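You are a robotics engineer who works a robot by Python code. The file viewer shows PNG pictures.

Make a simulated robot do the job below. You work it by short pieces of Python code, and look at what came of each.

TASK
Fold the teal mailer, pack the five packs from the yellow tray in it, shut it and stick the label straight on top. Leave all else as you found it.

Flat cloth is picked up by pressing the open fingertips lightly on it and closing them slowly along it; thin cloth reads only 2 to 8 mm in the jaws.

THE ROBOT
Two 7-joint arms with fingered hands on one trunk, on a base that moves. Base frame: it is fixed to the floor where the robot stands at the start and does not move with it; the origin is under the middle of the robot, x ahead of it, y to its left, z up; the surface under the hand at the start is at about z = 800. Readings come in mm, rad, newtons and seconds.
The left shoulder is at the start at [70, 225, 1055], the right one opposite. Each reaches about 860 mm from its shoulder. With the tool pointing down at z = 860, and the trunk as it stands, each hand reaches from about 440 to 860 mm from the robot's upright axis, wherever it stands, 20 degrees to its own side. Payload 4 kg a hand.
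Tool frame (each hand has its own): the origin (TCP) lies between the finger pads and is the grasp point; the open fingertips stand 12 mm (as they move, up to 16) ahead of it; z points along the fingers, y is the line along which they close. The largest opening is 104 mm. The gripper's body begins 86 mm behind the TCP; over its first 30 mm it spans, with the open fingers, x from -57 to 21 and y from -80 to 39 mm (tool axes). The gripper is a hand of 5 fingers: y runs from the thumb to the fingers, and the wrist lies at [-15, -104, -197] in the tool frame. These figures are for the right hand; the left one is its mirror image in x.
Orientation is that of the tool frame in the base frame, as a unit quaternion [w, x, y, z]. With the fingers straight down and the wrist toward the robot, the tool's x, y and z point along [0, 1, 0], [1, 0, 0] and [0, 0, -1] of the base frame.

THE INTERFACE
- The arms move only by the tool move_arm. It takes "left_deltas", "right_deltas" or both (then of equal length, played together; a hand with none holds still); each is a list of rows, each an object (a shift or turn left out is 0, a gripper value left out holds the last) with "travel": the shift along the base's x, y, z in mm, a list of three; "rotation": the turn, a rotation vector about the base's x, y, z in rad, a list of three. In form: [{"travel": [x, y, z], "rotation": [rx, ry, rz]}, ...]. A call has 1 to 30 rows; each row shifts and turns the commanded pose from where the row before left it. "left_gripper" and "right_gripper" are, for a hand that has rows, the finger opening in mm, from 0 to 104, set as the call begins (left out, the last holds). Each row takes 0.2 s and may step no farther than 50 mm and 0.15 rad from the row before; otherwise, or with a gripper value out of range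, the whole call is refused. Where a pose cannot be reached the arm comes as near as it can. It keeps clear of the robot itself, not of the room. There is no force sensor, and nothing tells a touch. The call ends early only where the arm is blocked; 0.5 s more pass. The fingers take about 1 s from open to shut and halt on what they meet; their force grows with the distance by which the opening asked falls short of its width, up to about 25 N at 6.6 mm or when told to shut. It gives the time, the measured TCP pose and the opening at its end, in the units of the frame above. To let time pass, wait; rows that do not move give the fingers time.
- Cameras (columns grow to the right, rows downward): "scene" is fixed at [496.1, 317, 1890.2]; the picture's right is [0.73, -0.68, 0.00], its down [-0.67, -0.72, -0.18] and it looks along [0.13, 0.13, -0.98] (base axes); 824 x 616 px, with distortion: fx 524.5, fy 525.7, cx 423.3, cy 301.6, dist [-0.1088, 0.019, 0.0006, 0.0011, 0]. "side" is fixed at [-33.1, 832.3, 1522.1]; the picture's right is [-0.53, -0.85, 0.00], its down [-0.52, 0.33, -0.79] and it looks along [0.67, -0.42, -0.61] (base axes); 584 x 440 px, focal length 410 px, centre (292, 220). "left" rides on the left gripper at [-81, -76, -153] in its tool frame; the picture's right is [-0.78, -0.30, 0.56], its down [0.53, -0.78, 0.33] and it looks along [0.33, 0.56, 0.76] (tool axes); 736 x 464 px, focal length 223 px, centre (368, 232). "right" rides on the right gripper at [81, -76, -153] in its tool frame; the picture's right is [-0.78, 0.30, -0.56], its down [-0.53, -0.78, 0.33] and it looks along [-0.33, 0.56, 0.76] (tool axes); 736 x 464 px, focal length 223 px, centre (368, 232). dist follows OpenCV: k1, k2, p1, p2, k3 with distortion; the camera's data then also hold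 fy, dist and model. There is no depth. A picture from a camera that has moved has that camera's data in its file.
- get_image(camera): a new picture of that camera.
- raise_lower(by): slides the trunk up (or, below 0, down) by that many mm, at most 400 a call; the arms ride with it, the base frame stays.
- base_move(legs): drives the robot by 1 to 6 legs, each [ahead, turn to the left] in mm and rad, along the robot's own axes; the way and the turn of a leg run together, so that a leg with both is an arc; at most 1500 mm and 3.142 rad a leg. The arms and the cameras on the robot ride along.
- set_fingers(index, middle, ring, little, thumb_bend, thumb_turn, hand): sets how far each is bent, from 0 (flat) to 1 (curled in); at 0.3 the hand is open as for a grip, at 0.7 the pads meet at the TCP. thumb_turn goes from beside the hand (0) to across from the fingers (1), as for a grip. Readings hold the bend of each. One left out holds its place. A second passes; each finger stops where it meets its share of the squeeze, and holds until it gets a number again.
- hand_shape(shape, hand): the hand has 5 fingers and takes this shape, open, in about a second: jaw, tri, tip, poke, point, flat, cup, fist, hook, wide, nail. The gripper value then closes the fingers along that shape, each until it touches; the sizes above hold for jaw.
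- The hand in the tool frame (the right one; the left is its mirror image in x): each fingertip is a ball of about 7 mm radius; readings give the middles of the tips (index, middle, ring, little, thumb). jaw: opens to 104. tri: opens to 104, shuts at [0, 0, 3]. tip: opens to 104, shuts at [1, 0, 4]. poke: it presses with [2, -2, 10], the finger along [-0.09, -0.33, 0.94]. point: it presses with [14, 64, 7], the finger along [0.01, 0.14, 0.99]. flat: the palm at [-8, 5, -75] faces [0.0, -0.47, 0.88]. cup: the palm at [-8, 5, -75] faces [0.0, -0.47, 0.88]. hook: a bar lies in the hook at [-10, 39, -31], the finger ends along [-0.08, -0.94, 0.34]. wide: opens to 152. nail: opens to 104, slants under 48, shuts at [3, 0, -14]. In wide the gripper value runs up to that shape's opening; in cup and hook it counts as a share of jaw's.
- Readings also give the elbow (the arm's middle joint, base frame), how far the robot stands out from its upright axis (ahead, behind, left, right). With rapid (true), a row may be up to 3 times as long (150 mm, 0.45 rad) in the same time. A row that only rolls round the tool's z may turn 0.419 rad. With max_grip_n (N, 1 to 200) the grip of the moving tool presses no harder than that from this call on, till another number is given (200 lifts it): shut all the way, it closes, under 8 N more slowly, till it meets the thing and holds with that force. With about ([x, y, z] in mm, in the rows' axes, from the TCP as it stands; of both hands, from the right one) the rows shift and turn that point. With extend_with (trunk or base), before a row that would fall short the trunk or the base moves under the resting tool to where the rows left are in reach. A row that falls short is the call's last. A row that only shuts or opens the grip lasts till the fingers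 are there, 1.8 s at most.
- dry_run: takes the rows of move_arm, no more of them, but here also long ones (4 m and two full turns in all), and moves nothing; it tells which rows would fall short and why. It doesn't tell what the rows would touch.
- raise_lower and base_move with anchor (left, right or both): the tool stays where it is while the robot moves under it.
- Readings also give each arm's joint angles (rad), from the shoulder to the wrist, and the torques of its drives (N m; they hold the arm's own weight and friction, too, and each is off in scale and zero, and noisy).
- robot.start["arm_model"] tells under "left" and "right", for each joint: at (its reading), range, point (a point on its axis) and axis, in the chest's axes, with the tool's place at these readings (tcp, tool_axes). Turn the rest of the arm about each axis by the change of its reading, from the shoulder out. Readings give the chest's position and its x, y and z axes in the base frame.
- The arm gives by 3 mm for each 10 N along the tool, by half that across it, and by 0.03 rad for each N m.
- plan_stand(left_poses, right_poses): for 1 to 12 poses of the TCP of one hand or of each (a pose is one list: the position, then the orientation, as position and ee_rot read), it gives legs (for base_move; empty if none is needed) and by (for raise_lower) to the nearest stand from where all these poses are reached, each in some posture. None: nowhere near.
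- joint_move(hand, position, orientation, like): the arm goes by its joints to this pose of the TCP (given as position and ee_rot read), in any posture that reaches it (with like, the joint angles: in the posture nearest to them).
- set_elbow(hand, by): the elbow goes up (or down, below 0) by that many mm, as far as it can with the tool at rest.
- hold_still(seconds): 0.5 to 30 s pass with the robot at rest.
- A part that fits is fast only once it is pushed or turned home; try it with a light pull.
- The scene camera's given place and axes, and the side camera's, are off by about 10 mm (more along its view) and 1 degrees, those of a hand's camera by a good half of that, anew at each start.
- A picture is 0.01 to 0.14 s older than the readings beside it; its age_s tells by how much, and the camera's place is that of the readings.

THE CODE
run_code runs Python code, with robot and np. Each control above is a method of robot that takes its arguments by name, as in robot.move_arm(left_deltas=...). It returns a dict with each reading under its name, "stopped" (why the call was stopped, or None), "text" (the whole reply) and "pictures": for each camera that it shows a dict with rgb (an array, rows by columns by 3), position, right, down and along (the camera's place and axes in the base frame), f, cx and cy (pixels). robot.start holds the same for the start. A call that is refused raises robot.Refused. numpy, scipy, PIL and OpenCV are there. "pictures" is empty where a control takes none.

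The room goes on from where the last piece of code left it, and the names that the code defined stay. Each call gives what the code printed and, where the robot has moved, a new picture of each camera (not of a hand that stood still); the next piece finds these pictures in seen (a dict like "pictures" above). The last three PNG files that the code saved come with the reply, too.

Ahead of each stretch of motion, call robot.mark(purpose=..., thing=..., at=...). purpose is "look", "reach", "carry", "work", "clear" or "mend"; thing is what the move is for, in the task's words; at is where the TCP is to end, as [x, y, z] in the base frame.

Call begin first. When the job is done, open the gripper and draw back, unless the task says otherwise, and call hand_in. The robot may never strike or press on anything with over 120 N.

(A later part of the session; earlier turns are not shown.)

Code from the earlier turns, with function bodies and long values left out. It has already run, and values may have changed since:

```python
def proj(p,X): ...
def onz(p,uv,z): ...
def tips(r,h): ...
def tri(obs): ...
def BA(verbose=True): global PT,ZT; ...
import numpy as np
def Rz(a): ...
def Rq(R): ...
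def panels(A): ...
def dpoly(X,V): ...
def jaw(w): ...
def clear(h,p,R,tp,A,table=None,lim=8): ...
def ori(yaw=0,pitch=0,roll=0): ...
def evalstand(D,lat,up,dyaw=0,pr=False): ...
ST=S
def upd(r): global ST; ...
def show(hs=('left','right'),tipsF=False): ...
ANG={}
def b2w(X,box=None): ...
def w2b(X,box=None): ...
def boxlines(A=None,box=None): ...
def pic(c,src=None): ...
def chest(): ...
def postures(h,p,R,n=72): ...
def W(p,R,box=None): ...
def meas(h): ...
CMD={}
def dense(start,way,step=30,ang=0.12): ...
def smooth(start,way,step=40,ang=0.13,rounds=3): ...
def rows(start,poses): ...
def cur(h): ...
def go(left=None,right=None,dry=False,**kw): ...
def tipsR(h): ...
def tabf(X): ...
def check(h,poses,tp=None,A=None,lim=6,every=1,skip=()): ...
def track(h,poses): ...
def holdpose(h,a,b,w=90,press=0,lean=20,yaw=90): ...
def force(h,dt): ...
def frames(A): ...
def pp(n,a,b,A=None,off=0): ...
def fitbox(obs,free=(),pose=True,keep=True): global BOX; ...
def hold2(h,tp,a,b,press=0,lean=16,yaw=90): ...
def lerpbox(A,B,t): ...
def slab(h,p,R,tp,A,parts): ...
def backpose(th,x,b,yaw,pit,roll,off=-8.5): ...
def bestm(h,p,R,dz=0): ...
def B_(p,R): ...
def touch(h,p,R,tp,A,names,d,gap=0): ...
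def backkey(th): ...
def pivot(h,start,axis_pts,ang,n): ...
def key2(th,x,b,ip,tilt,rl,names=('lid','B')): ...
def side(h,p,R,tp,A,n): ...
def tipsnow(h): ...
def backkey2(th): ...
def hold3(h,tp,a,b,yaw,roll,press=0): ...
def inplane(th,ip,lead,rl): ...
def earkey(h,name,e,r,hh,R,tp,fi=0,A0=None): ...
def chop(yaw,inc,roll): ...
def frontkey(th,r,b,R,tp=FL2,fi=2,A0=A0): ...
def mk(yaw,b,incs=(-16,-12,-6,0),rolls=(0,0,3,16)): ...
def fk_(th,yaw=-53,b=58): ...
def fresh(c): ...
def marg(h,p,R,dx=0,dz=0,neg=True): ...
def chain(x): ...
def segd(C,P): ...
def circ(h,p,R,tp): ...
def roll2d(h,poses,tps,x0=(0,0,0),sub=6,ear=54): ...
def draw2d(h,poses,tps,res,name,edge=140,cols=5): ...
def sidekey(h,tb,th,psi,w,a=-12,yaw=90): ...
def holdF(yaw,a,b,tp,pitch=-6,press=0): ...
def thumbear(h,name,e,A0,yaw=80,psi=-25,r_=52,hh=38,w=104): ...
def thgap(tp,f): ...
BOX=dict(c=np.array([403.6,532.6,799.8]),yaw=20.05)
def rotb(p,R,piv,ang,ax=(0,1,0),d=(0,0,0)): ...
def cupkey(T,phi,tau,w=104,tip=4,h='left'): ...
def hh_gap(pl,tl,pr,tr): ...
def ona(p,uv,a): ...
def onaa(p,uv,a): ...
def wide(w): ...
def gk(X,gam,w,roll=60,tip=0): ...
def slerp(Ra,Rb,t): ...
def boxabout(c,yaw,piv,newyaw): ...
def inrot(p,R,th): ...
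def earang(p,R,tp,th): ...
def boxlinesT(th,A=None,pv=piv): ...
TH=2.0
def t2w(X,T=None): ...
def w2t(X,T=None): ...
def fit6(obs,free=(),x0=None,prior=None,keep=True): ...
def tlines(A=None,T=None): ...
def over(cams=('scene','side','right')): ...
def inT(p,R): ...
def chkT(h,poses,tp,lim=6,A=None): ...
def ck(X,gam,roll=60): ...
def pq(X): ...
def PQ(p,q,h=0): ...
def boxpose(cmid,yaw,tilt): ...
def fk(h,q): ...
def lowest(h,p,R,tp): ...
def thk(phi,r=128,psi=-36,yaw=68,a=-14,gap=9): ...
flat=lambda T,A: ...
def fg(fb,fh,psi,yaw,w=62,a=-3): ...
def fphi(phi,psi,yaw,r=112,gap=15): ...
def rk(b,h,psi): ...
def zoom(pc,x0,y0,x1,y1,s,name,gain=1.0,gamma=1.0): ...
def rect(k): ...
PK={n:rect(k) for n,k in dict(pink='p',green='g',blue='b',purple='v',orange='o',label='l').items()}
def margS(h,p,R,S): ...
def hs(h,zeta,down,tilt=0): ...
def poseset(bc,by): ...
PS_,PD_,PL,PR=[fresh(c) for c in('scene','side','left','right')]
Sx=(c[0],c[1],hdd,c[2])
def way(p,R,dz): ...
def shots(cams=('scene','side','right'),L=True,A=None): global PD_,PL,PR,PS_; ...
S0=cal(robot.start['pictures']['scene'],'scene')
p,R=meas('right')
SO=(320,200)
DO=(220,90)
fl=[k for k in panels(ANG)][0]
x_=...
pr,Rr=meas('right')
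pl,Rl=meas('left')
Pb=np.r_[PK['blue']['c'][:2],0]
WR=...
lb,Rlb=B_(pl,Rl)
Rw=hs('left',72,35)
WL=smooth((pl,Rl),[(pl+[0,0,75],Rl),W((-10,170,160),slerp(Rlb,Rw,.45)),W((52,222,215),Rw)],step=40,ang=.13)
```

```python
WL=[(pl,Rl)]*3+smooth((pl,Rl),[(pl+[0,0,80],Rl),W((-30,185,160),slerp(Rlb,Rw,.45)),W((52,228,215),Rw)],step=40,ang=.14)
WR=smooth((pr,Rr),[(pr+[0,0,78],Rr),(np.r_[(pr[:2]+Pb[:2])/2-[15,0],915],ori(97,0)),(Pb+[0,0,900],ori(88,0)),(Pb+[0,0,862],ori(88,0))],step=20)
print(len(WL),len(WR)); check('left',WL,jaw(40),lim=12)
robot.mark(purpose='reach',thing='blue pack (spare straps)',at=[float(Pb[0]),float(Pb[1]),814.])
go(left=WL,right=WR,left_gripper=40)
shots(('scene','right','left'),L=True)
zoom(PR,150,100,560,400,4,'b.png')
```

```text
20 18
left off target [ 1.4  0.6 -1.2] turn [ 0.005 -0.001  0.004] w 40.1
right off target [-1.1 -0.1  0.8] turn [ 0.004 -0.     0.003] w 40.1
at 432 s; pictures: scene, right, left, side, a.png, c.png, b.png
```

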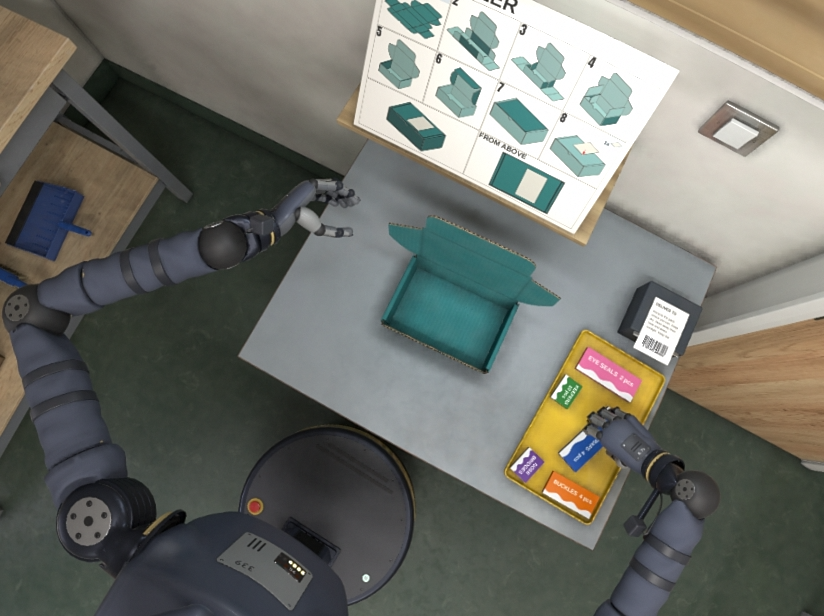

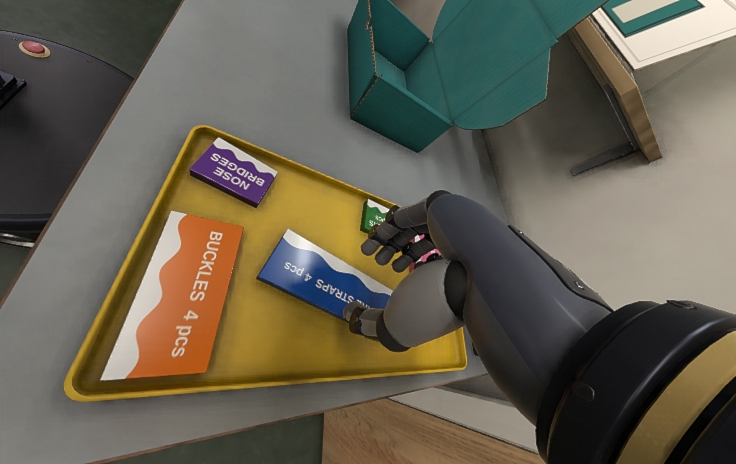

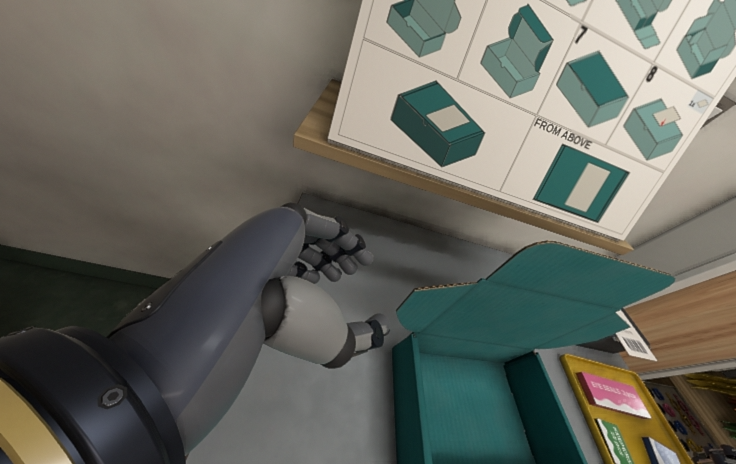

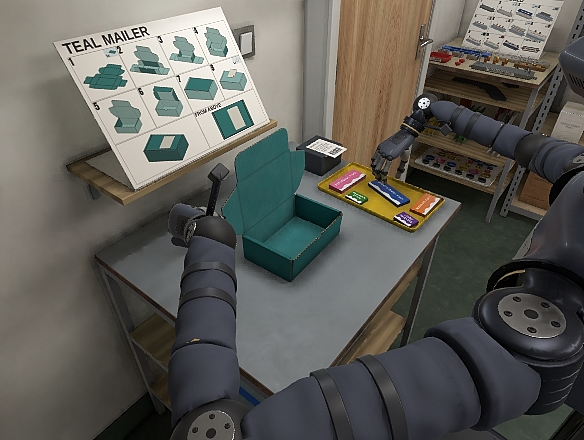

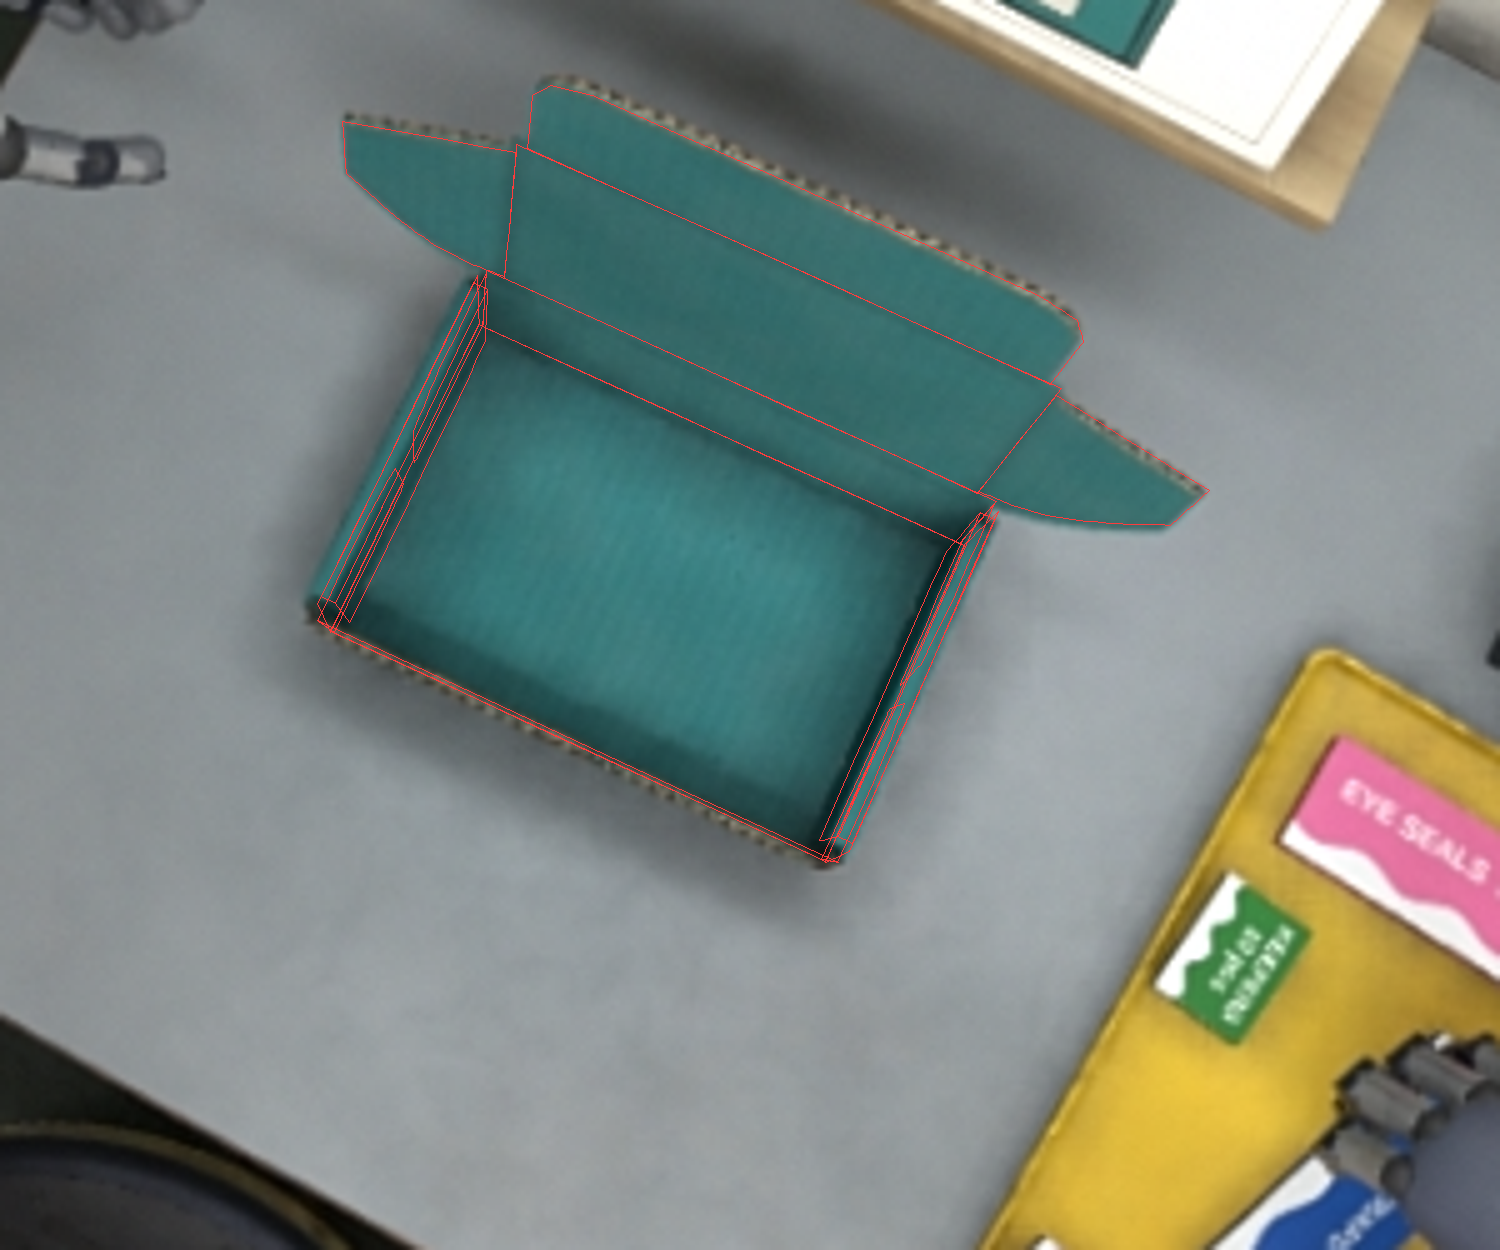

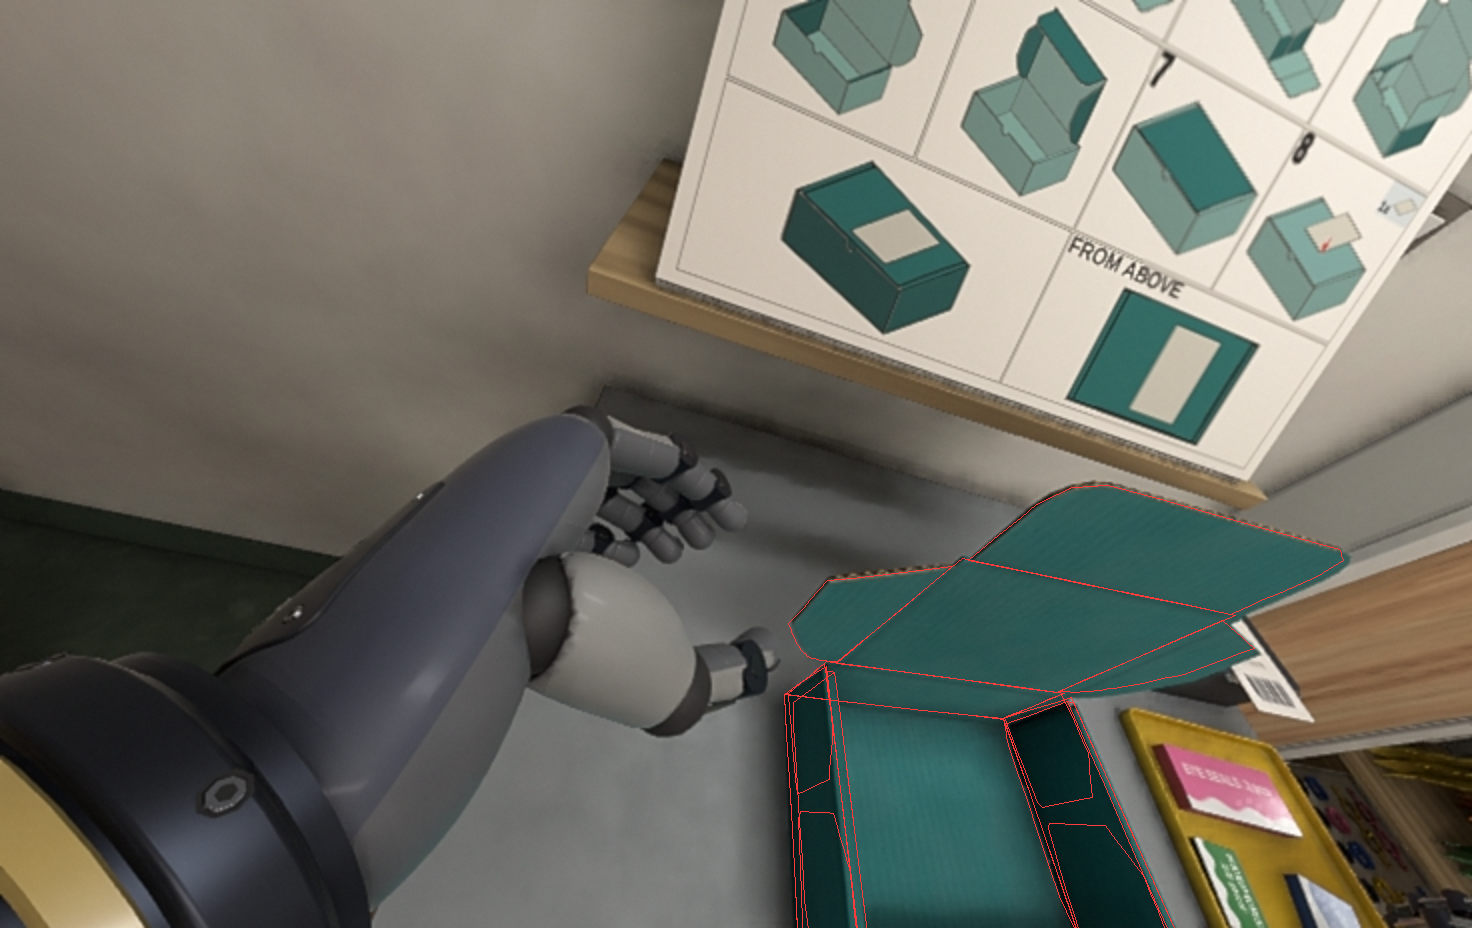

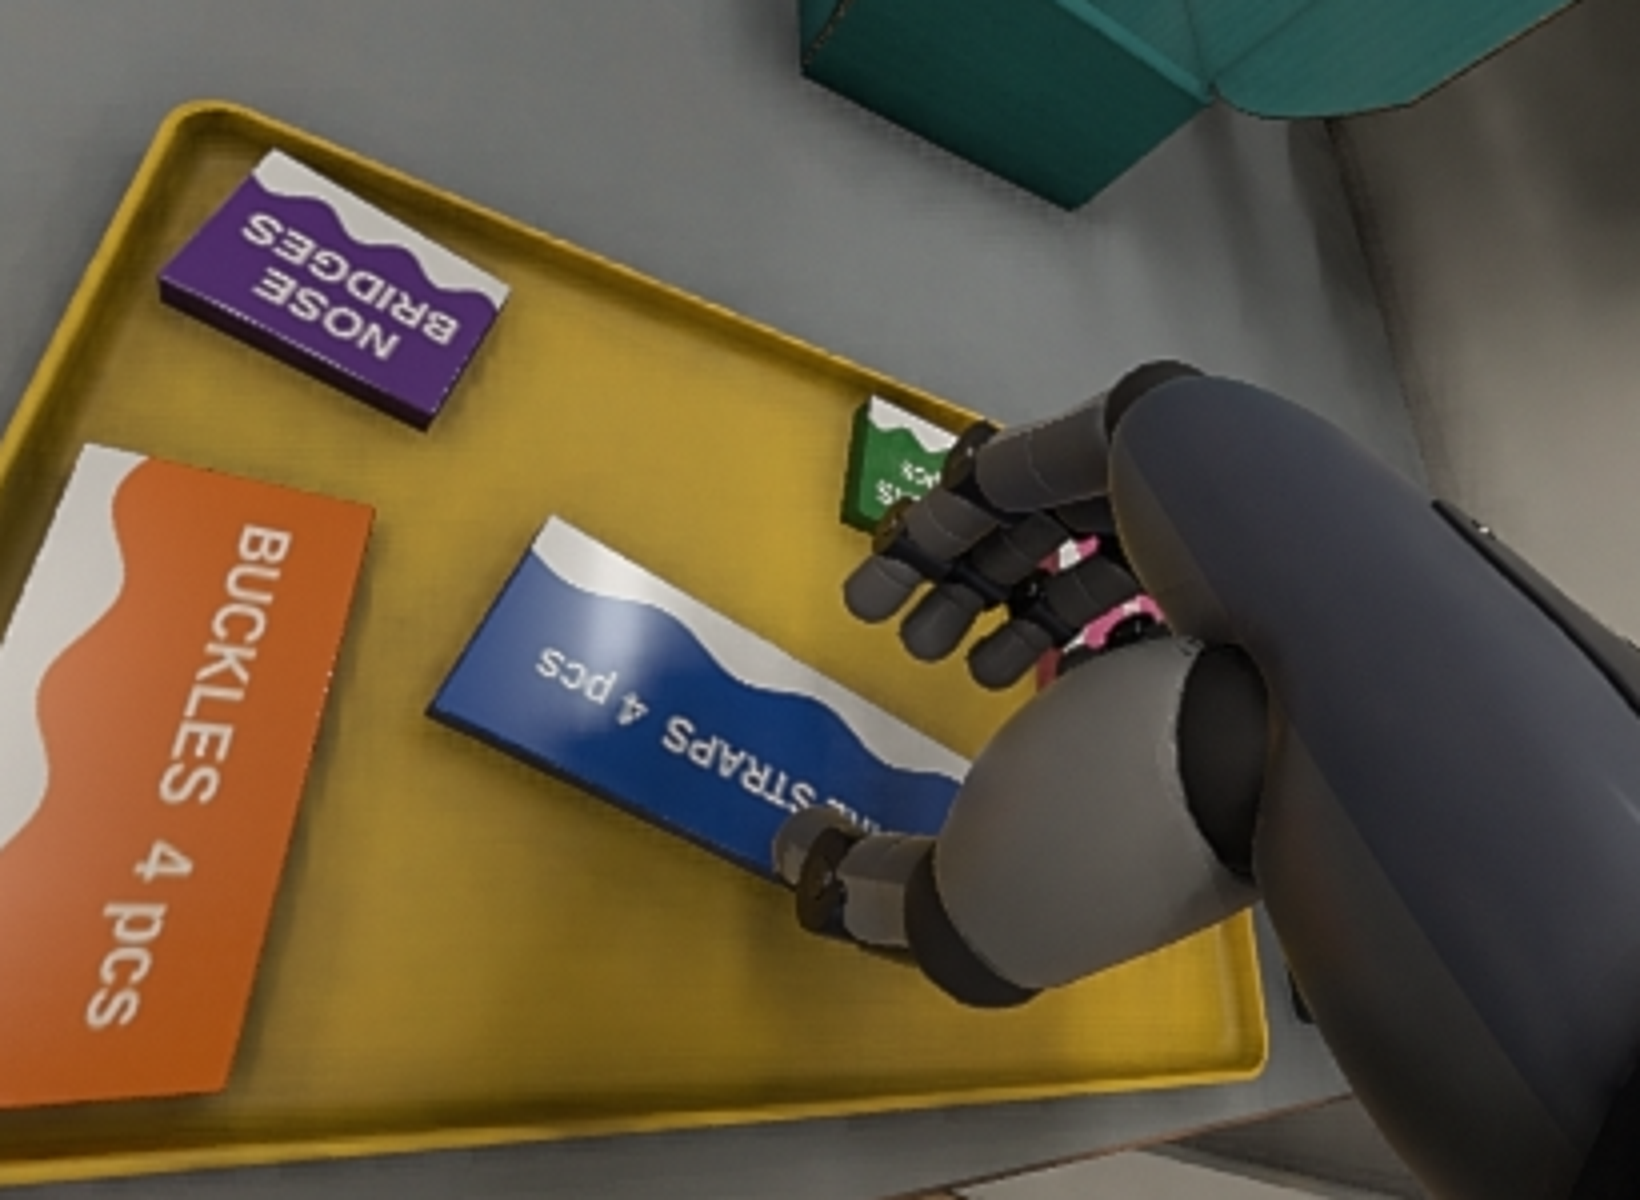

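```python
PRb=PR; PSb=PS_; PDb=PD_
zoom(PSb,495,425,615,535,12,'a.png')
zoom(PRb,40,100,300,420,4,'b.png',gain=1.3)
import inspect; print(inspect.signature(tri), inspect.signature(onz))
```

```text
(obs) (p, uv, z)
at 432 s; pictures: a.png, b.png
```

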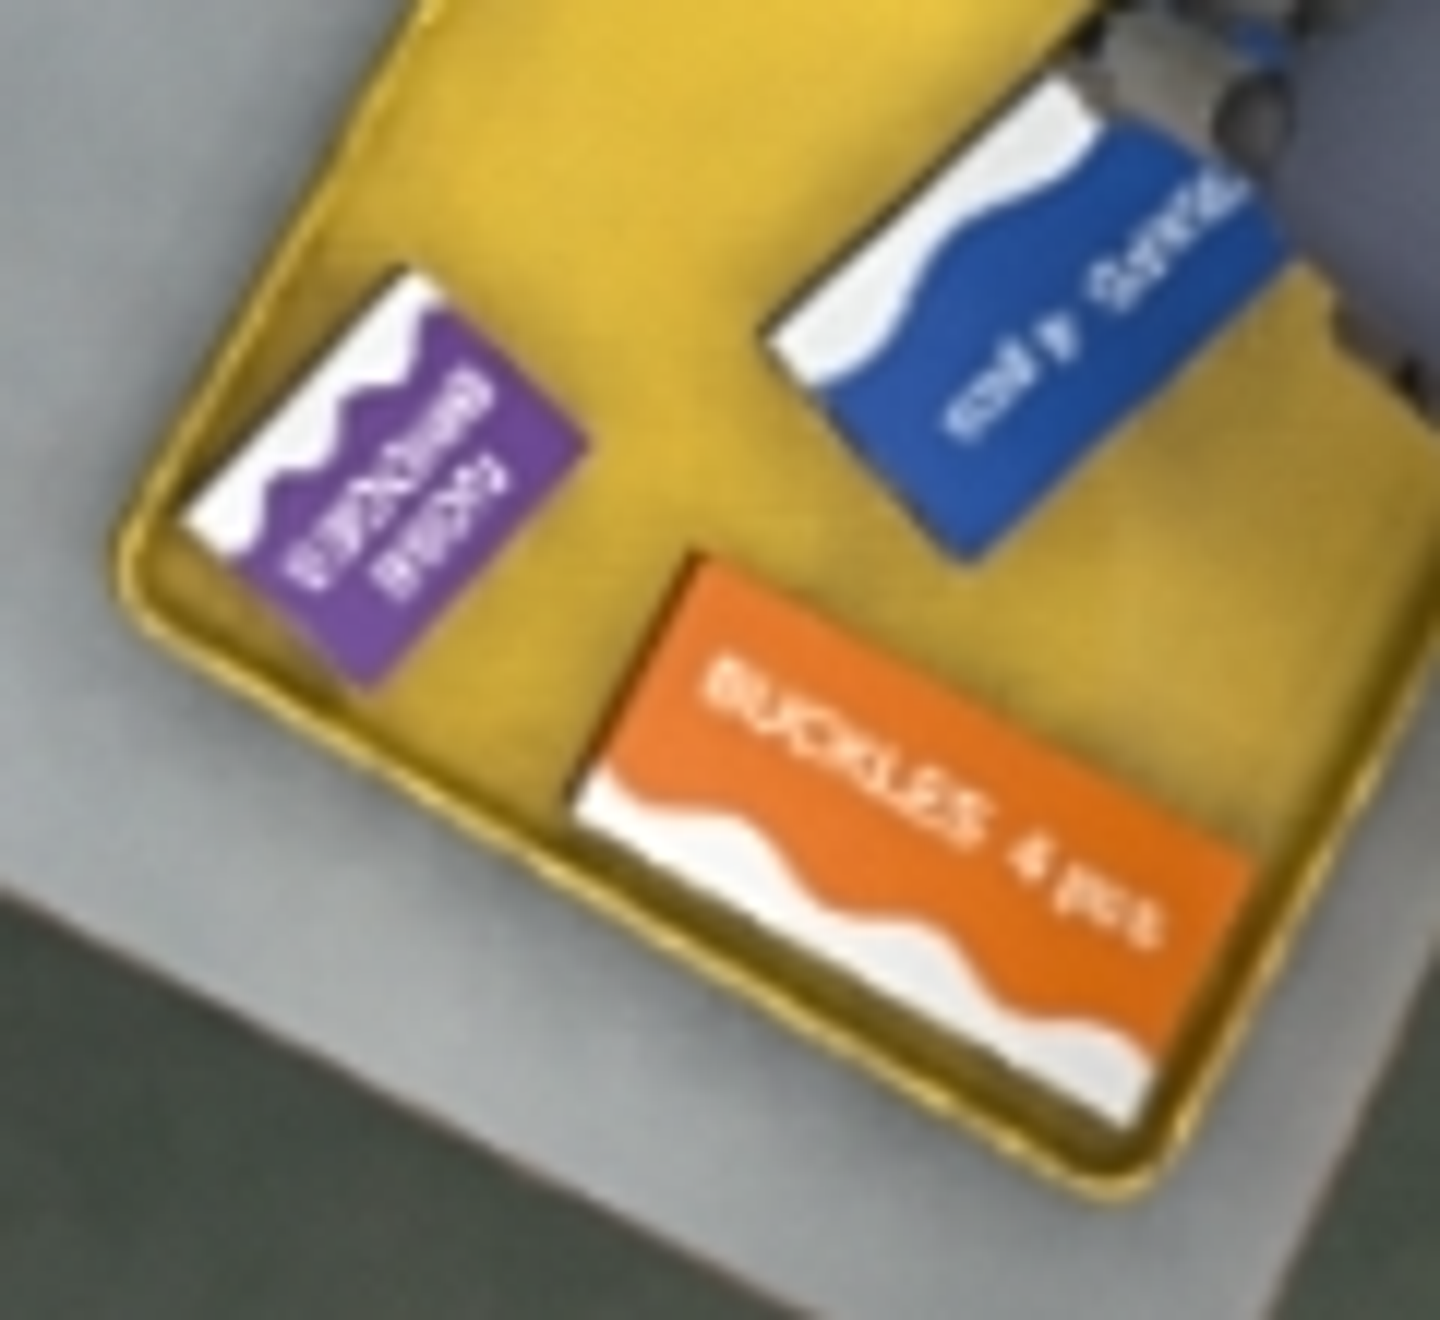

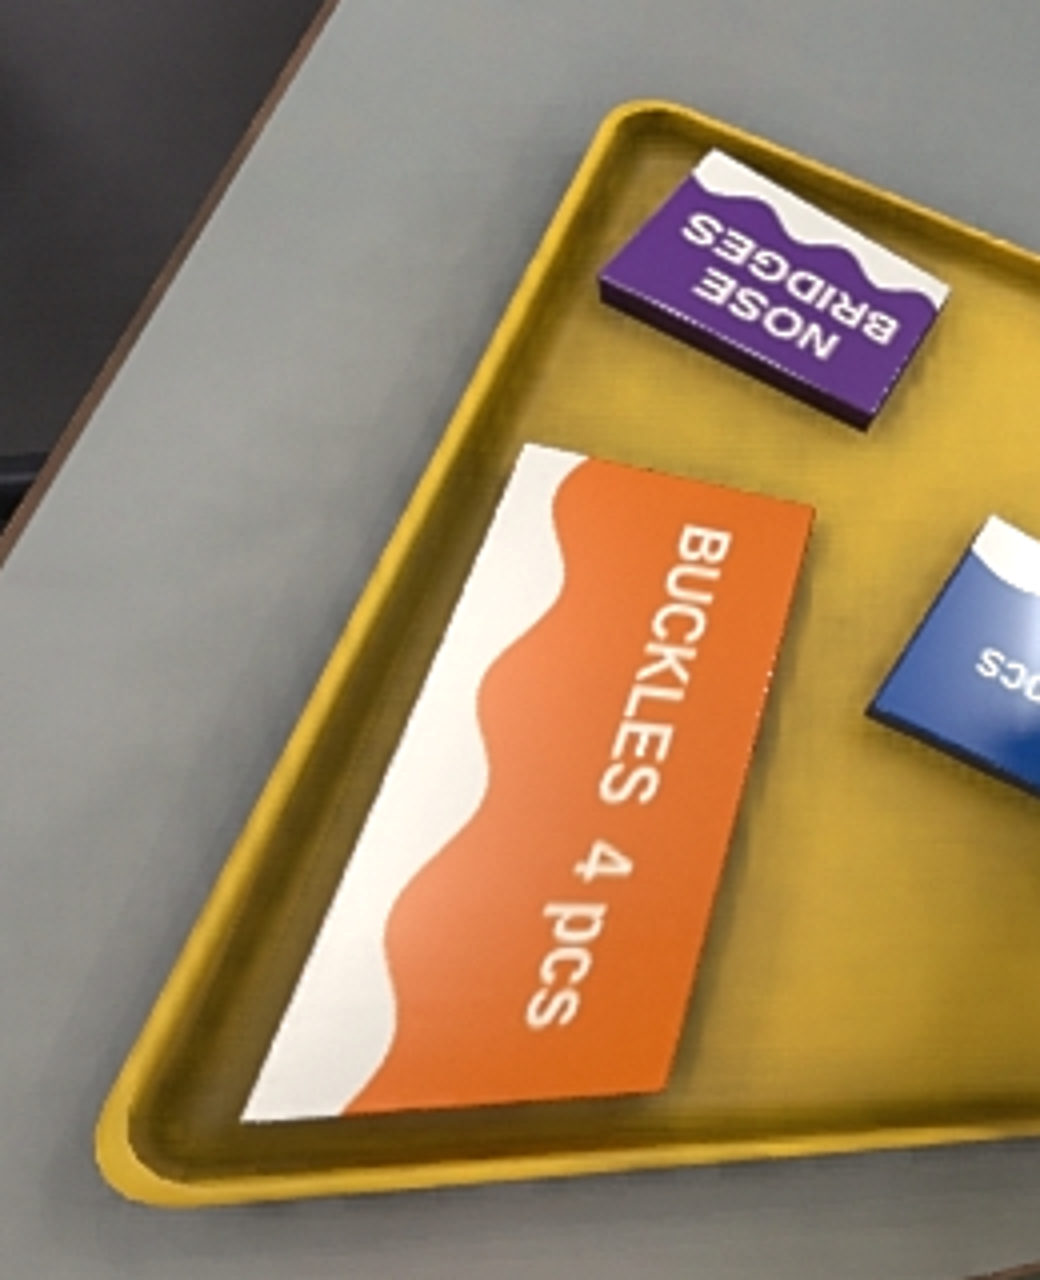

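```python
def U(org,s,u,v): return np.array(org)+(np.array([u,v])+.5)/s-.5
so=(495,425); ro=(40,100)
pairs={'pu NL':((180,523),(714,149)),'pu FL':((412,265),(950,287)),'pu FR':((598,440),(873,416)),'pu NR':((370,702),(599,275)),
'or NL':((570,812),(526,442)),'or FL':((700,548),(815,508)),'or FR':((1263,862),(665,1089)),'or NR':((1130,1130),(240,1123)),
'bl NL':((765,342),(991,514)),'bl NR':((965,574),(868,711)),
'rimNL':((118,590),(625,103)),'rimNR':((1135,1195),(118,1185))}
C={}
for k,(a,b) in pairs.items():
    o=tri([(PSb,U(so,12,*a)),(PRb,U(ro,4,*b))]); X=o[0] if isinstance(o,tuple) else o; C[k]=X
    print(k,np.round(X,1),pq(X).round(1),o[1] if isinstance(o,tuple) else '')
# purple bottom corners
for k,b in (('pu FR',(866,434)),('pu NR',(600,298))):
    X=C[k]; zs=np.arange(0,20,.1); d=[np.linalg.norm(np.ravel(proj(PRb,X-[0,0,z]))-np.ravel(proj(PRb,X))-(U(ro,4,*b)-U(ro,4,*pairs[k][1]))) for z in zs]; print(k,'thick',zs[np.argmin(d)],min(d))
# rim inner / outer edges from hand camera
for z in (811,815,819):
    print(z)
    for nm,pts in (('near in',[(592,185),(345,650),(135,1100)]),('near out',[(578,175),(322,640),(105,1100)]),('right in',[(200,1184),(600,1163),(1000,1133)]),('left in',[(700,121),(1000,248)])):
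        print('  ',nm,[pq(onz(PRb,U(ro,4,*p),z))[:2].round(1).tolist() for p in pts])
    print('   scene near',[pq(onz(PSb,U(so,12,*p),z))[:2].round(1).tolist() for p in [(200,663),(700,953),(1050,1170)]],'left',[pq(onz(PSb,U(so,12,*p),z))[:2].round(1).tolist() for p in [(165,460),(400,50)]])
```

```text
pu NL [543.4  99.2 814.1] [ 67.6 592.9  14.3] 
pu FL [599.5 102.9 814.3] [121.6 608.4  14.5] 
pu FR [602.7  61.3 814.1] [110.6 648.6  14.3] 
pu NR [546.7  57.3 815. ] [ 56.5 633.5  15.2] 
or NL [558.3  21.4 813.8] [ 55.3 671.2  14. ] 
or FL [603.6  36.6 811.9] [103.2 672.1  12.1] 
or FR [636.5 -63.4 816. ] [100.5 777.4  16.2] 
or NR [590.8 -79.6 812.4] [ 52.  777.3  12.6] 
bl NL [634.6  53.9 815.1] [138.1 666.3  15.3] 
bl NR [633.4   3.3 812.5] [120.  713.5  12.7] 
rimNL [527.3  97.6 813.7] [ 51.8 589.   13.9] 
rimNR [584.2 -88.3 811.2] [ 42.8 783.2  11.4] 
pu FR thick 9.700000000000001 0.150422086985677
pu NR thick 8.6 0.3515314758118927
811
   near in [[[50.4, 610.4, 11.2]], [[43.1, 711.6, 11.2]], [[41.3, 773.4, 11.2]]]
   near out [[[47.7, 609.1, 11.2]], [[40.1, 710.3, 11.2]], [[38.6, 773.1, 11.2]]]
   right in [[[50.5, 784.0, 11.2]], [[94.4, 787.4, 11.2]], [[157.2, 790.9, 11.2]]]
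   left in [[[63.8, 584.2, 11.2]], [[132.2, 588.8, 11.2]]]
   scene near [[[48.3, 606.8, 11.2]], [[44.6, 701.4, 11.2]], [[39.8, 769.0, 11.2]]] left [[[74.8, 586.8, 11.2]], [[152.3, 591.7, 11.2]]]
815
   near in [[[51.2, 613.2, 15.2]], [[44.1, 712.4, 15.2]], [[42.3, 772.9, 15.2]]]
   near out [[[48.6, 611.9, 15.2]], [[41.1, 711.2, 15.2]], [[39.7, 772.7, 15.2]]]
   right in [[[51.4, 783.3, 15.2]], [[94.4, 786.7, 15.2]], [[156.0, 790.2, 15.2]]]
   left in [[[64.4, 587.5, 15.2]], [[131.5, 592.0, 15.2]]]
   scene near [[[48.5, 605.9, 15.2]], [[44.8, 700.2, 15.2]], [[40.0, 767.5, 15.2]]] left [[[74.8, 586.0, 15.2]], [[152.1, 590.9, 15.2]]]
819
   near in [[[52.1, 615.9, 19.2]], [[45.1, 713.1, 19.2]], [[43.4, 772.5, 19.2]]]
   near out [[[49.5, 614.7, 19.2]], [[42.2, 712.0, 19.2]], [[40.8, 772.2, 19.2]]]
   right in [[[52.3, 782.7, 19.2]], [[94.4, 786.0, 19.2]], [[154.8, 789.4, 19.2]]]
   left in [[[65.0, 590.8, 19.2]], [[130.7, 595.2, 19.2]]]
   scene near [[[48.7, 605.0, 19.2]], [[45.0, 698.9, 19.2]], [[40.2, 766.0, 19.2]]] left [[[74.9, 585.3, 19.2]], [[151.9, 590.1, 19.2]]]
at 432 s; pictures: none, as the robot has not moved
```

```python
r=upd(robot.hand_shape(shape='tri',hand='right'))
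print({k:ST[k] for k in ST if k.startswith('right_') and 'joint' not in k})
# refine pack poses
def rect(P):
    P=np.array(P); c=P.mean(0); e1=(P[1]-P[0]+P[2]-P[3])/2; e2=(P[0]-P[3]+P[1]-P[2])/2
    return c.round(1),np.linalg.norm(e1[:2]).round(1),np.linalg.norm(e2[:2]).round(1),np.degrees(np.arctan2(e1[1],e1[0])).round(1),np.degrees(np.arctan2(e2[1],e2[0])).round(1)
print(rect([C['pu '+k] for k in('NL','FL','FR','NR')])); print(rect([C['or '+k] for k in('NL','FL','FR','NR')]))
sc={'blue':[(412,862),(714,579),(810,690),(513,975)],'pink':[(517,350),(588,222),(913,420),(842,554)],'green':[(366,522),(459,386),(555,456),(463,597)]}
for k,v in sc.items(): print(k,rect([np.ravel(onz(S0,U((490,310),6,*p),814)) for p in v]))
```

```text
{'right_position': [703.6, 25.8, 862.7], 'right_ee_rot': [0.0, 0.016, 1.0, 0.002], 'right_gripper_width': 102.6, 'right_shape': 'tri', 'right_bend': [0.31, 0.31, 0.93, 0.93, 0.33, 0.98], 'right_fingertips': [[9.5, 57.7, 4.1], [-8.6, 58.0, 3.9], [-24.4, -6.4, -51.9], [-36.2, -8.8, -56.7], [-0.3, -58.9, 1.9]], 'right_elbow': [416.6, -161.1, 1028.2]}
(array([573.1,  80.2, 814.4]), np.float64(56.2), np.float64(41.9), np.float64(3.9), np.float64(94.4))
(array([597.3, -21.3, 813.5]), np.float64(48.2), np.float64(105.7), np.float64(19.1), np.float64(108.0))
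blue (array([703.5,  26.7, 814. ]), np.float64(139.9), np.float64(49.1), np.float64(-1.6), np.float64(88.4))
pink (array([820.7,  94.2, 814. ]), np.float64(51.9), np.float64(129.7), np.float64(15.9), np.float64(105.6))
green (array([731.5, 129.4, 814. ]), np.float64(56.8), np.float64(40.3), np.float64(11.5), np.float64(100.4))
at 433 s; pictures: scene, right, side
```

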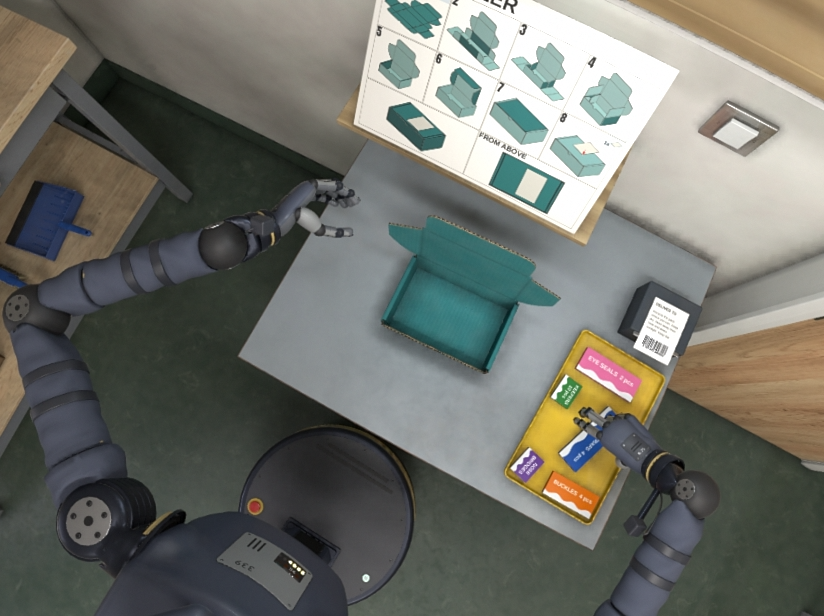

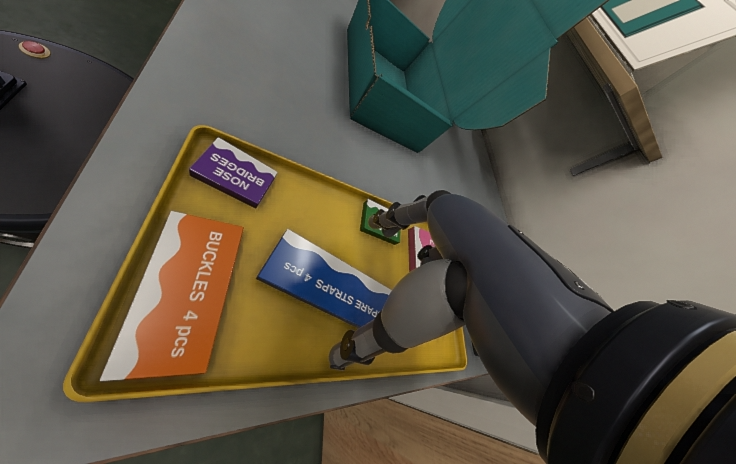

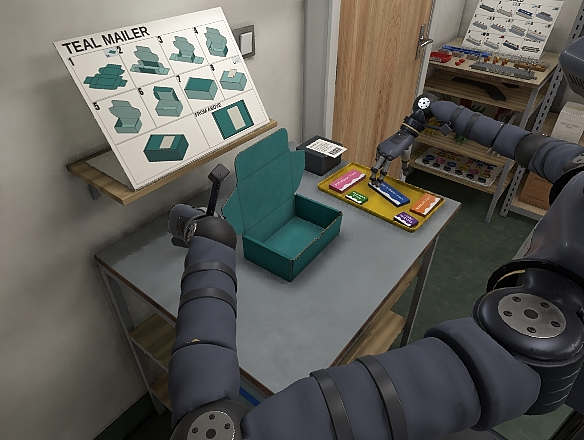

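```python
def tri_t(w):
    t=jaw(w).copy(); t[0,0]=9; t[1,0]=-9; t[2]=[-24.4,-6.4,-51.9]; t[3]=[-36.2,-8.8,-56.7]; return t
G=np.array([703.8,27.3,814.]); Rg=ori(88.3,0)
go(right=[(G+[0,0,30],Rg),(G+[0,0,15],Rg),(G+[0,0,5],Rg),(G,Rg)],right_gripper=64)
print(tips(ST,'right').round(1))
go(right=[(G,Rg)],right_gripper=0,max_grip_n=10)
print(ST['time'],ST['right_fingertips'],tips(ST,'right').round(1))
PR=fresh('right'); zoom(PR,220,150,500,400,5,'a.png',gain=1.3)
```

```text
right off target [ 1.  -0.7  1.5] turn [ 0.004 -0.    -0.002] w 54.7
[[697.1  62.5 811.8]
 [714.7  63.1 811.9]
 [729.9  18.8 870.9]
 [741.9  17.  877.5]
 [703.4  -4.8 812.5]]
right off target [ 0.9 -1.   1.5] turn [ 0.004 -0.    -0.002] w 49.0
435.0 [[8.8, 30.2, 4.0], [-9.5, 27.8, 4.6], [-24.6, -6.7, -54.7], [-36.2, -7.9, -61.7], [0.6, -35.2, 3.0]] [[696.9  56.8 811.6]
 [715.1  53.8 811. ]
 [729.1  18.6 870.2]
 [740.6  17.  877.2]
 [703.   -8.9 812.4]]
at 435 s; pictures: scene, right, side, a.png
```

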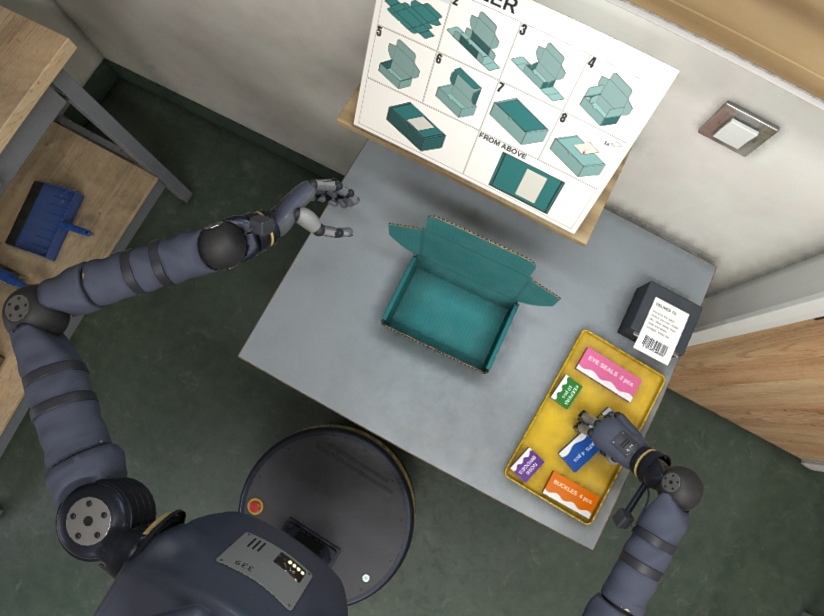

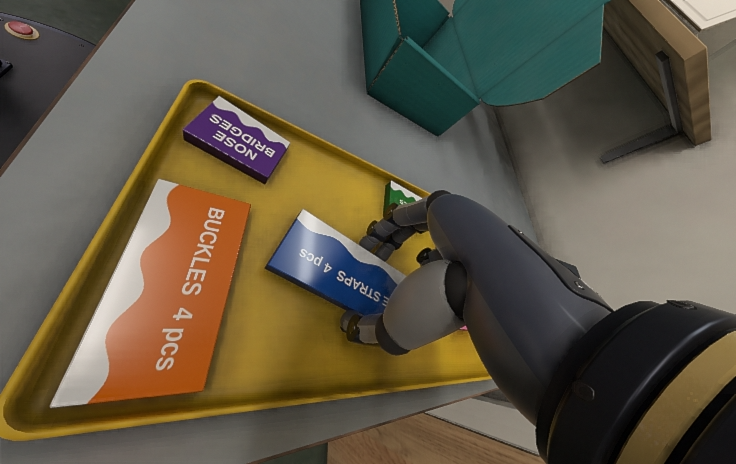

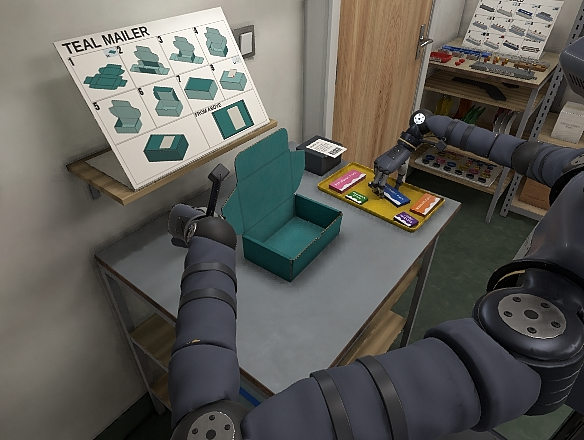

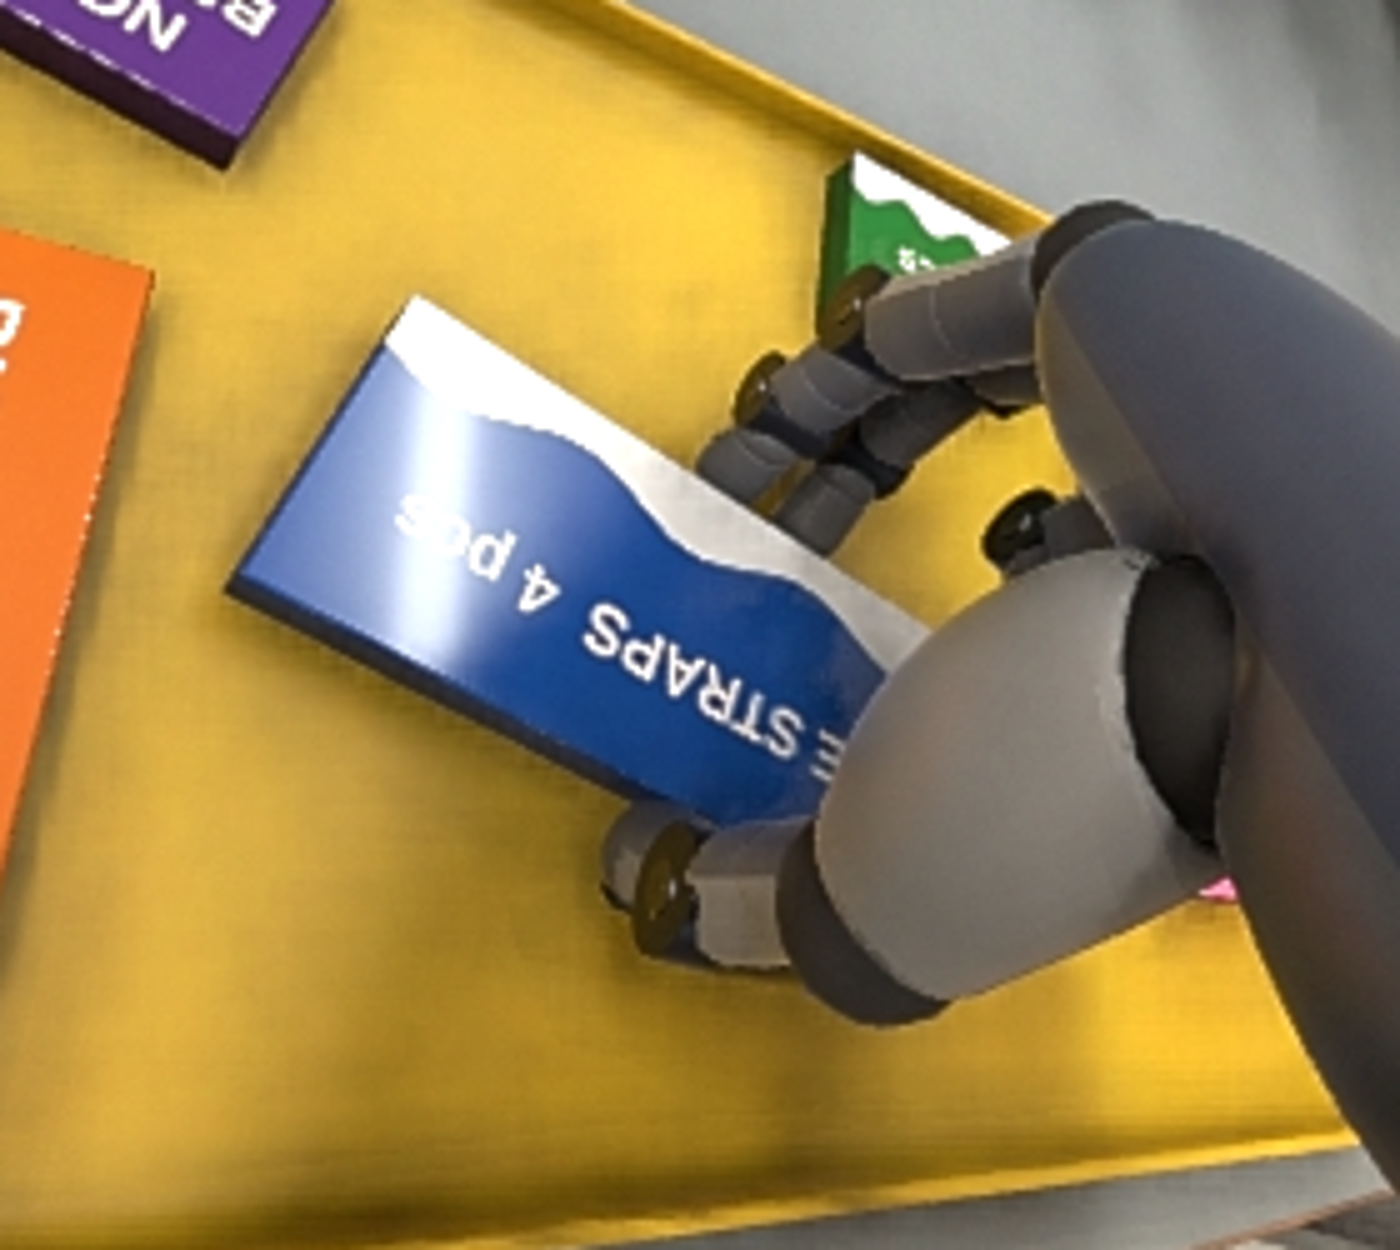

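```python
x_=fit6([(PSb,SO,5,[('dL',255,166.5,344,121),('dL',205,166.5,344,170),('dR',255,-166.5,1209,491),('dR',205,-166.5,1172,527),('lid',284.5,102,518,143),('lid',284.5,-102,1059,388),('F',-144.5,110,314,624),('F',-144.5,-110,838,870)]),
 (PDb,DO,5,[('floor',-73,112,358,955),('floor',-73,-112,595,712),('F',-144.5,110,368,853),('F',-144.5,-110,610,615)])],free=('lid','dL','dR'),x0=[*BOX['c'],23,0,0],prior=flat)
BOX['c']=np.r_[x_[:2],ZT]; BOX['yaw']=x_[3]; print(BOX,TH)
for a in (-20,-12,-6,0,6,12):
    print(a,[clear('right',np.array([a,0,h]),ori(0,0),tri_t(60),ANG,None,30)[:2] for h in (14.5,45,70)])
```

```text
pose [ 6.598e+02  3.996e+02  8.001e+02  2.270e+01 -2.000e-01 -1.000e-01] {'lid': -1.0, 'dL': 6.3, 'dR': 0.1} res [0.4 0.7 0.1 0.3 0.2 0.4 0.5 0.9 0.9 0.6 0.5 0.3]
{'c': array([659.8455835 , 399.64148096, 799.7989446 ]), 'yaw': np.float64(22.680387316440427)} 2.0
-20 [[(1.5, 'f1', 'floor'), (2.1, 'f0', 'floor')], [(9.2, 'th', 'F'), (29.7, 'f1', 'B')], [(11.2, 'th', 'F')]]
-12 [[(1.5, 'f1', 'floor'), (2.1, 'f0', 'floor')], [(17.2, 'th', 'F'), (21.7, 'f1', 'B')], [(19.2, 'th', 'F'), (23.7, 'f1', 'lid')]]
-6 [[(1.5, 'f1', 'floor'), (2.1, 'f0', 'floor')], [(15.7, 'f1', 'B'), (15.7, 'f1', 'lid')], [(17.7, 'f1', 'lid'), (24.9, 'f0', 'lid')]]
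0 [[(1.5, 'f1', 'floor'), (2.1, 'f0', 'floor')], [(9.7, 'f1', 'lid'), (9.8, 'f1', 'B')], [(11.7, 'f1', 'lid'), (18.9, 'f0', 'lid')]]
6 [[(1.5, 'f1', 'floor'), (1.9, 'f1', 'B')], [(3.8, 'f1', 'B'), (3.8, 'f1', 'lid')], [(5.7, 'f1', 'lid'), (13.0, 'f0', 'lid')]]
12 [[(-4.1, 'f1', 'B'), (1.5, 'f1', 'floor')], [(-2.2, 'f1', 'lid'), (-2.0, 'f1', 'B')], [(-0.3, 'f1', 'lid'), (7.0, 'f0', 'lid')]]
at 435 s; pictures: none, as the robot has not moved
```

```python
def carry(G,Rg,a,b,h,yawb=0,mid=-190,show=False):
    Rb=Rz(BOX['yaw'])@ori(yawb,0); Gb=w2b(G)
    way=[(G+[0,0,70],slerp(Rg,Rb,.08)),(b2w(np.array([-25,mid,128.])),slerp(Rg,Rb,.7)),(b2w(np.array([a-3,b,128.])),Rb),(b2w(np.array([a,b,h+12.])),Rb)]
    P=[(G+[0,0,6],Rg)]+smooth((G+[0,0,6],Rg),way,step=36,ang=.13)+[(b2w(np.array([a,b,h+4.])),Rb),(b2w(np.array([a,b,h])),Rb)]
    if show: print([w2b(p).round(0).tolist() for p,R in P])
    return P
def packgap(P,L,Wd,off=(0,-3),bot=11.3):
    g=[]
    pts=np.array([[x+off[0],y+off[1],bot] for x in np.linspace(-L/2,L/2,15) for y in (-Wd/2,Wd/2)])
    PN=panels(ANG); Pd=dense(P[0],P[1:],8,.05)
    for p,R in Pd:
        X=w2b(p+pts@R.T); g.append(min((float(np.min(dpoly(X,PN[k]))),k) for k in('F','B','lid','dR','iR','sR','oR','iL')))
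    return min(g)
P=carry(G,Rg,-9,0,13.5,show=True); check('right',P,tri_t(50),lim=10); track('right',P); print(packgap(P,140,49))
```

```text
[[-103.0, -360.0, 20.0], [-102.0, -359.0, 54.0], [-94.0, -342.0, 80.0], [-82.0, -314.0, 94.0], [-69.0, -286.0, 103.0], [-56.0, -256.0, 111.0], [-44.0, -225.0, 117.0], [-34.0, -193.0, 122.0], [-27.0, -160.0, 125.0], [-22.0, -127.0, 127.0], [-18.0, -93.0, 128.0], [-16.0, -59.0, 126.0], [-13.0, -27.0, 117.0], [-11.0, -4.0, 93.0], [-10.0, -0.0, 59.0], [-9.0, -0.0, 25.0], [-9.0, -0.0, 17.0], [-9.0, -0.0, 13.0]]
0 [(9.2, 'f1', 'TABLE'), (9.7, 'f0', 'TABLE')]
16 [(4.5, 'f1', 'floor'), (5.0, 'f0', 'floor'), (6.0, 'th', 'floor'), (6.5, 'f1', 'TABLE'), (7.0, 'f0', 'TABLE'), (8.0, 'th', 'TABLE')]
17 [(0.5, 'f1', 'floor'), (1.0, 'f0', 'floor'), (2.0, 'th', 'floor'), (2.5, 'f1', 'TABLE'), (3.0, 'f0', 'TABLE'), (4.0, 'th', 'TABLE')]
right end q [ 1.03  0.35 -1.21  1.56  0.52 -1.34  1.01] least margin 0.5 elbow [484.  43. 979.]
(25.376421429079663, 'iR')
at 435 s; pictures: none, as the robot has not moved
```

```python
robot.mark(purpose='carry',thing='blue pack (spare straps)',at=[float(v) for v in P[-1][0]])
go(right=P)
print(ST['right_fingertips'],B_(*meas('right'))[0])
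shots(('scene','right','left'),L=False)
```

```text
right off target [-1.1 -0.4  2.9] turn [-0.006 -0.006  0.003] w 0.0
[[9.1, 4.8, 3.8], [-9.5, 3.0, 4.0], [-24.6, -6.7, -54.7], [-36.2, -7.9, -61.7], [-0.2, -6.8, 2.1]] [-10.19639531   0.09770496  16.4010554 ]
at 439 s; pictures: scene, right, side, a.png, b.png, c.png
```

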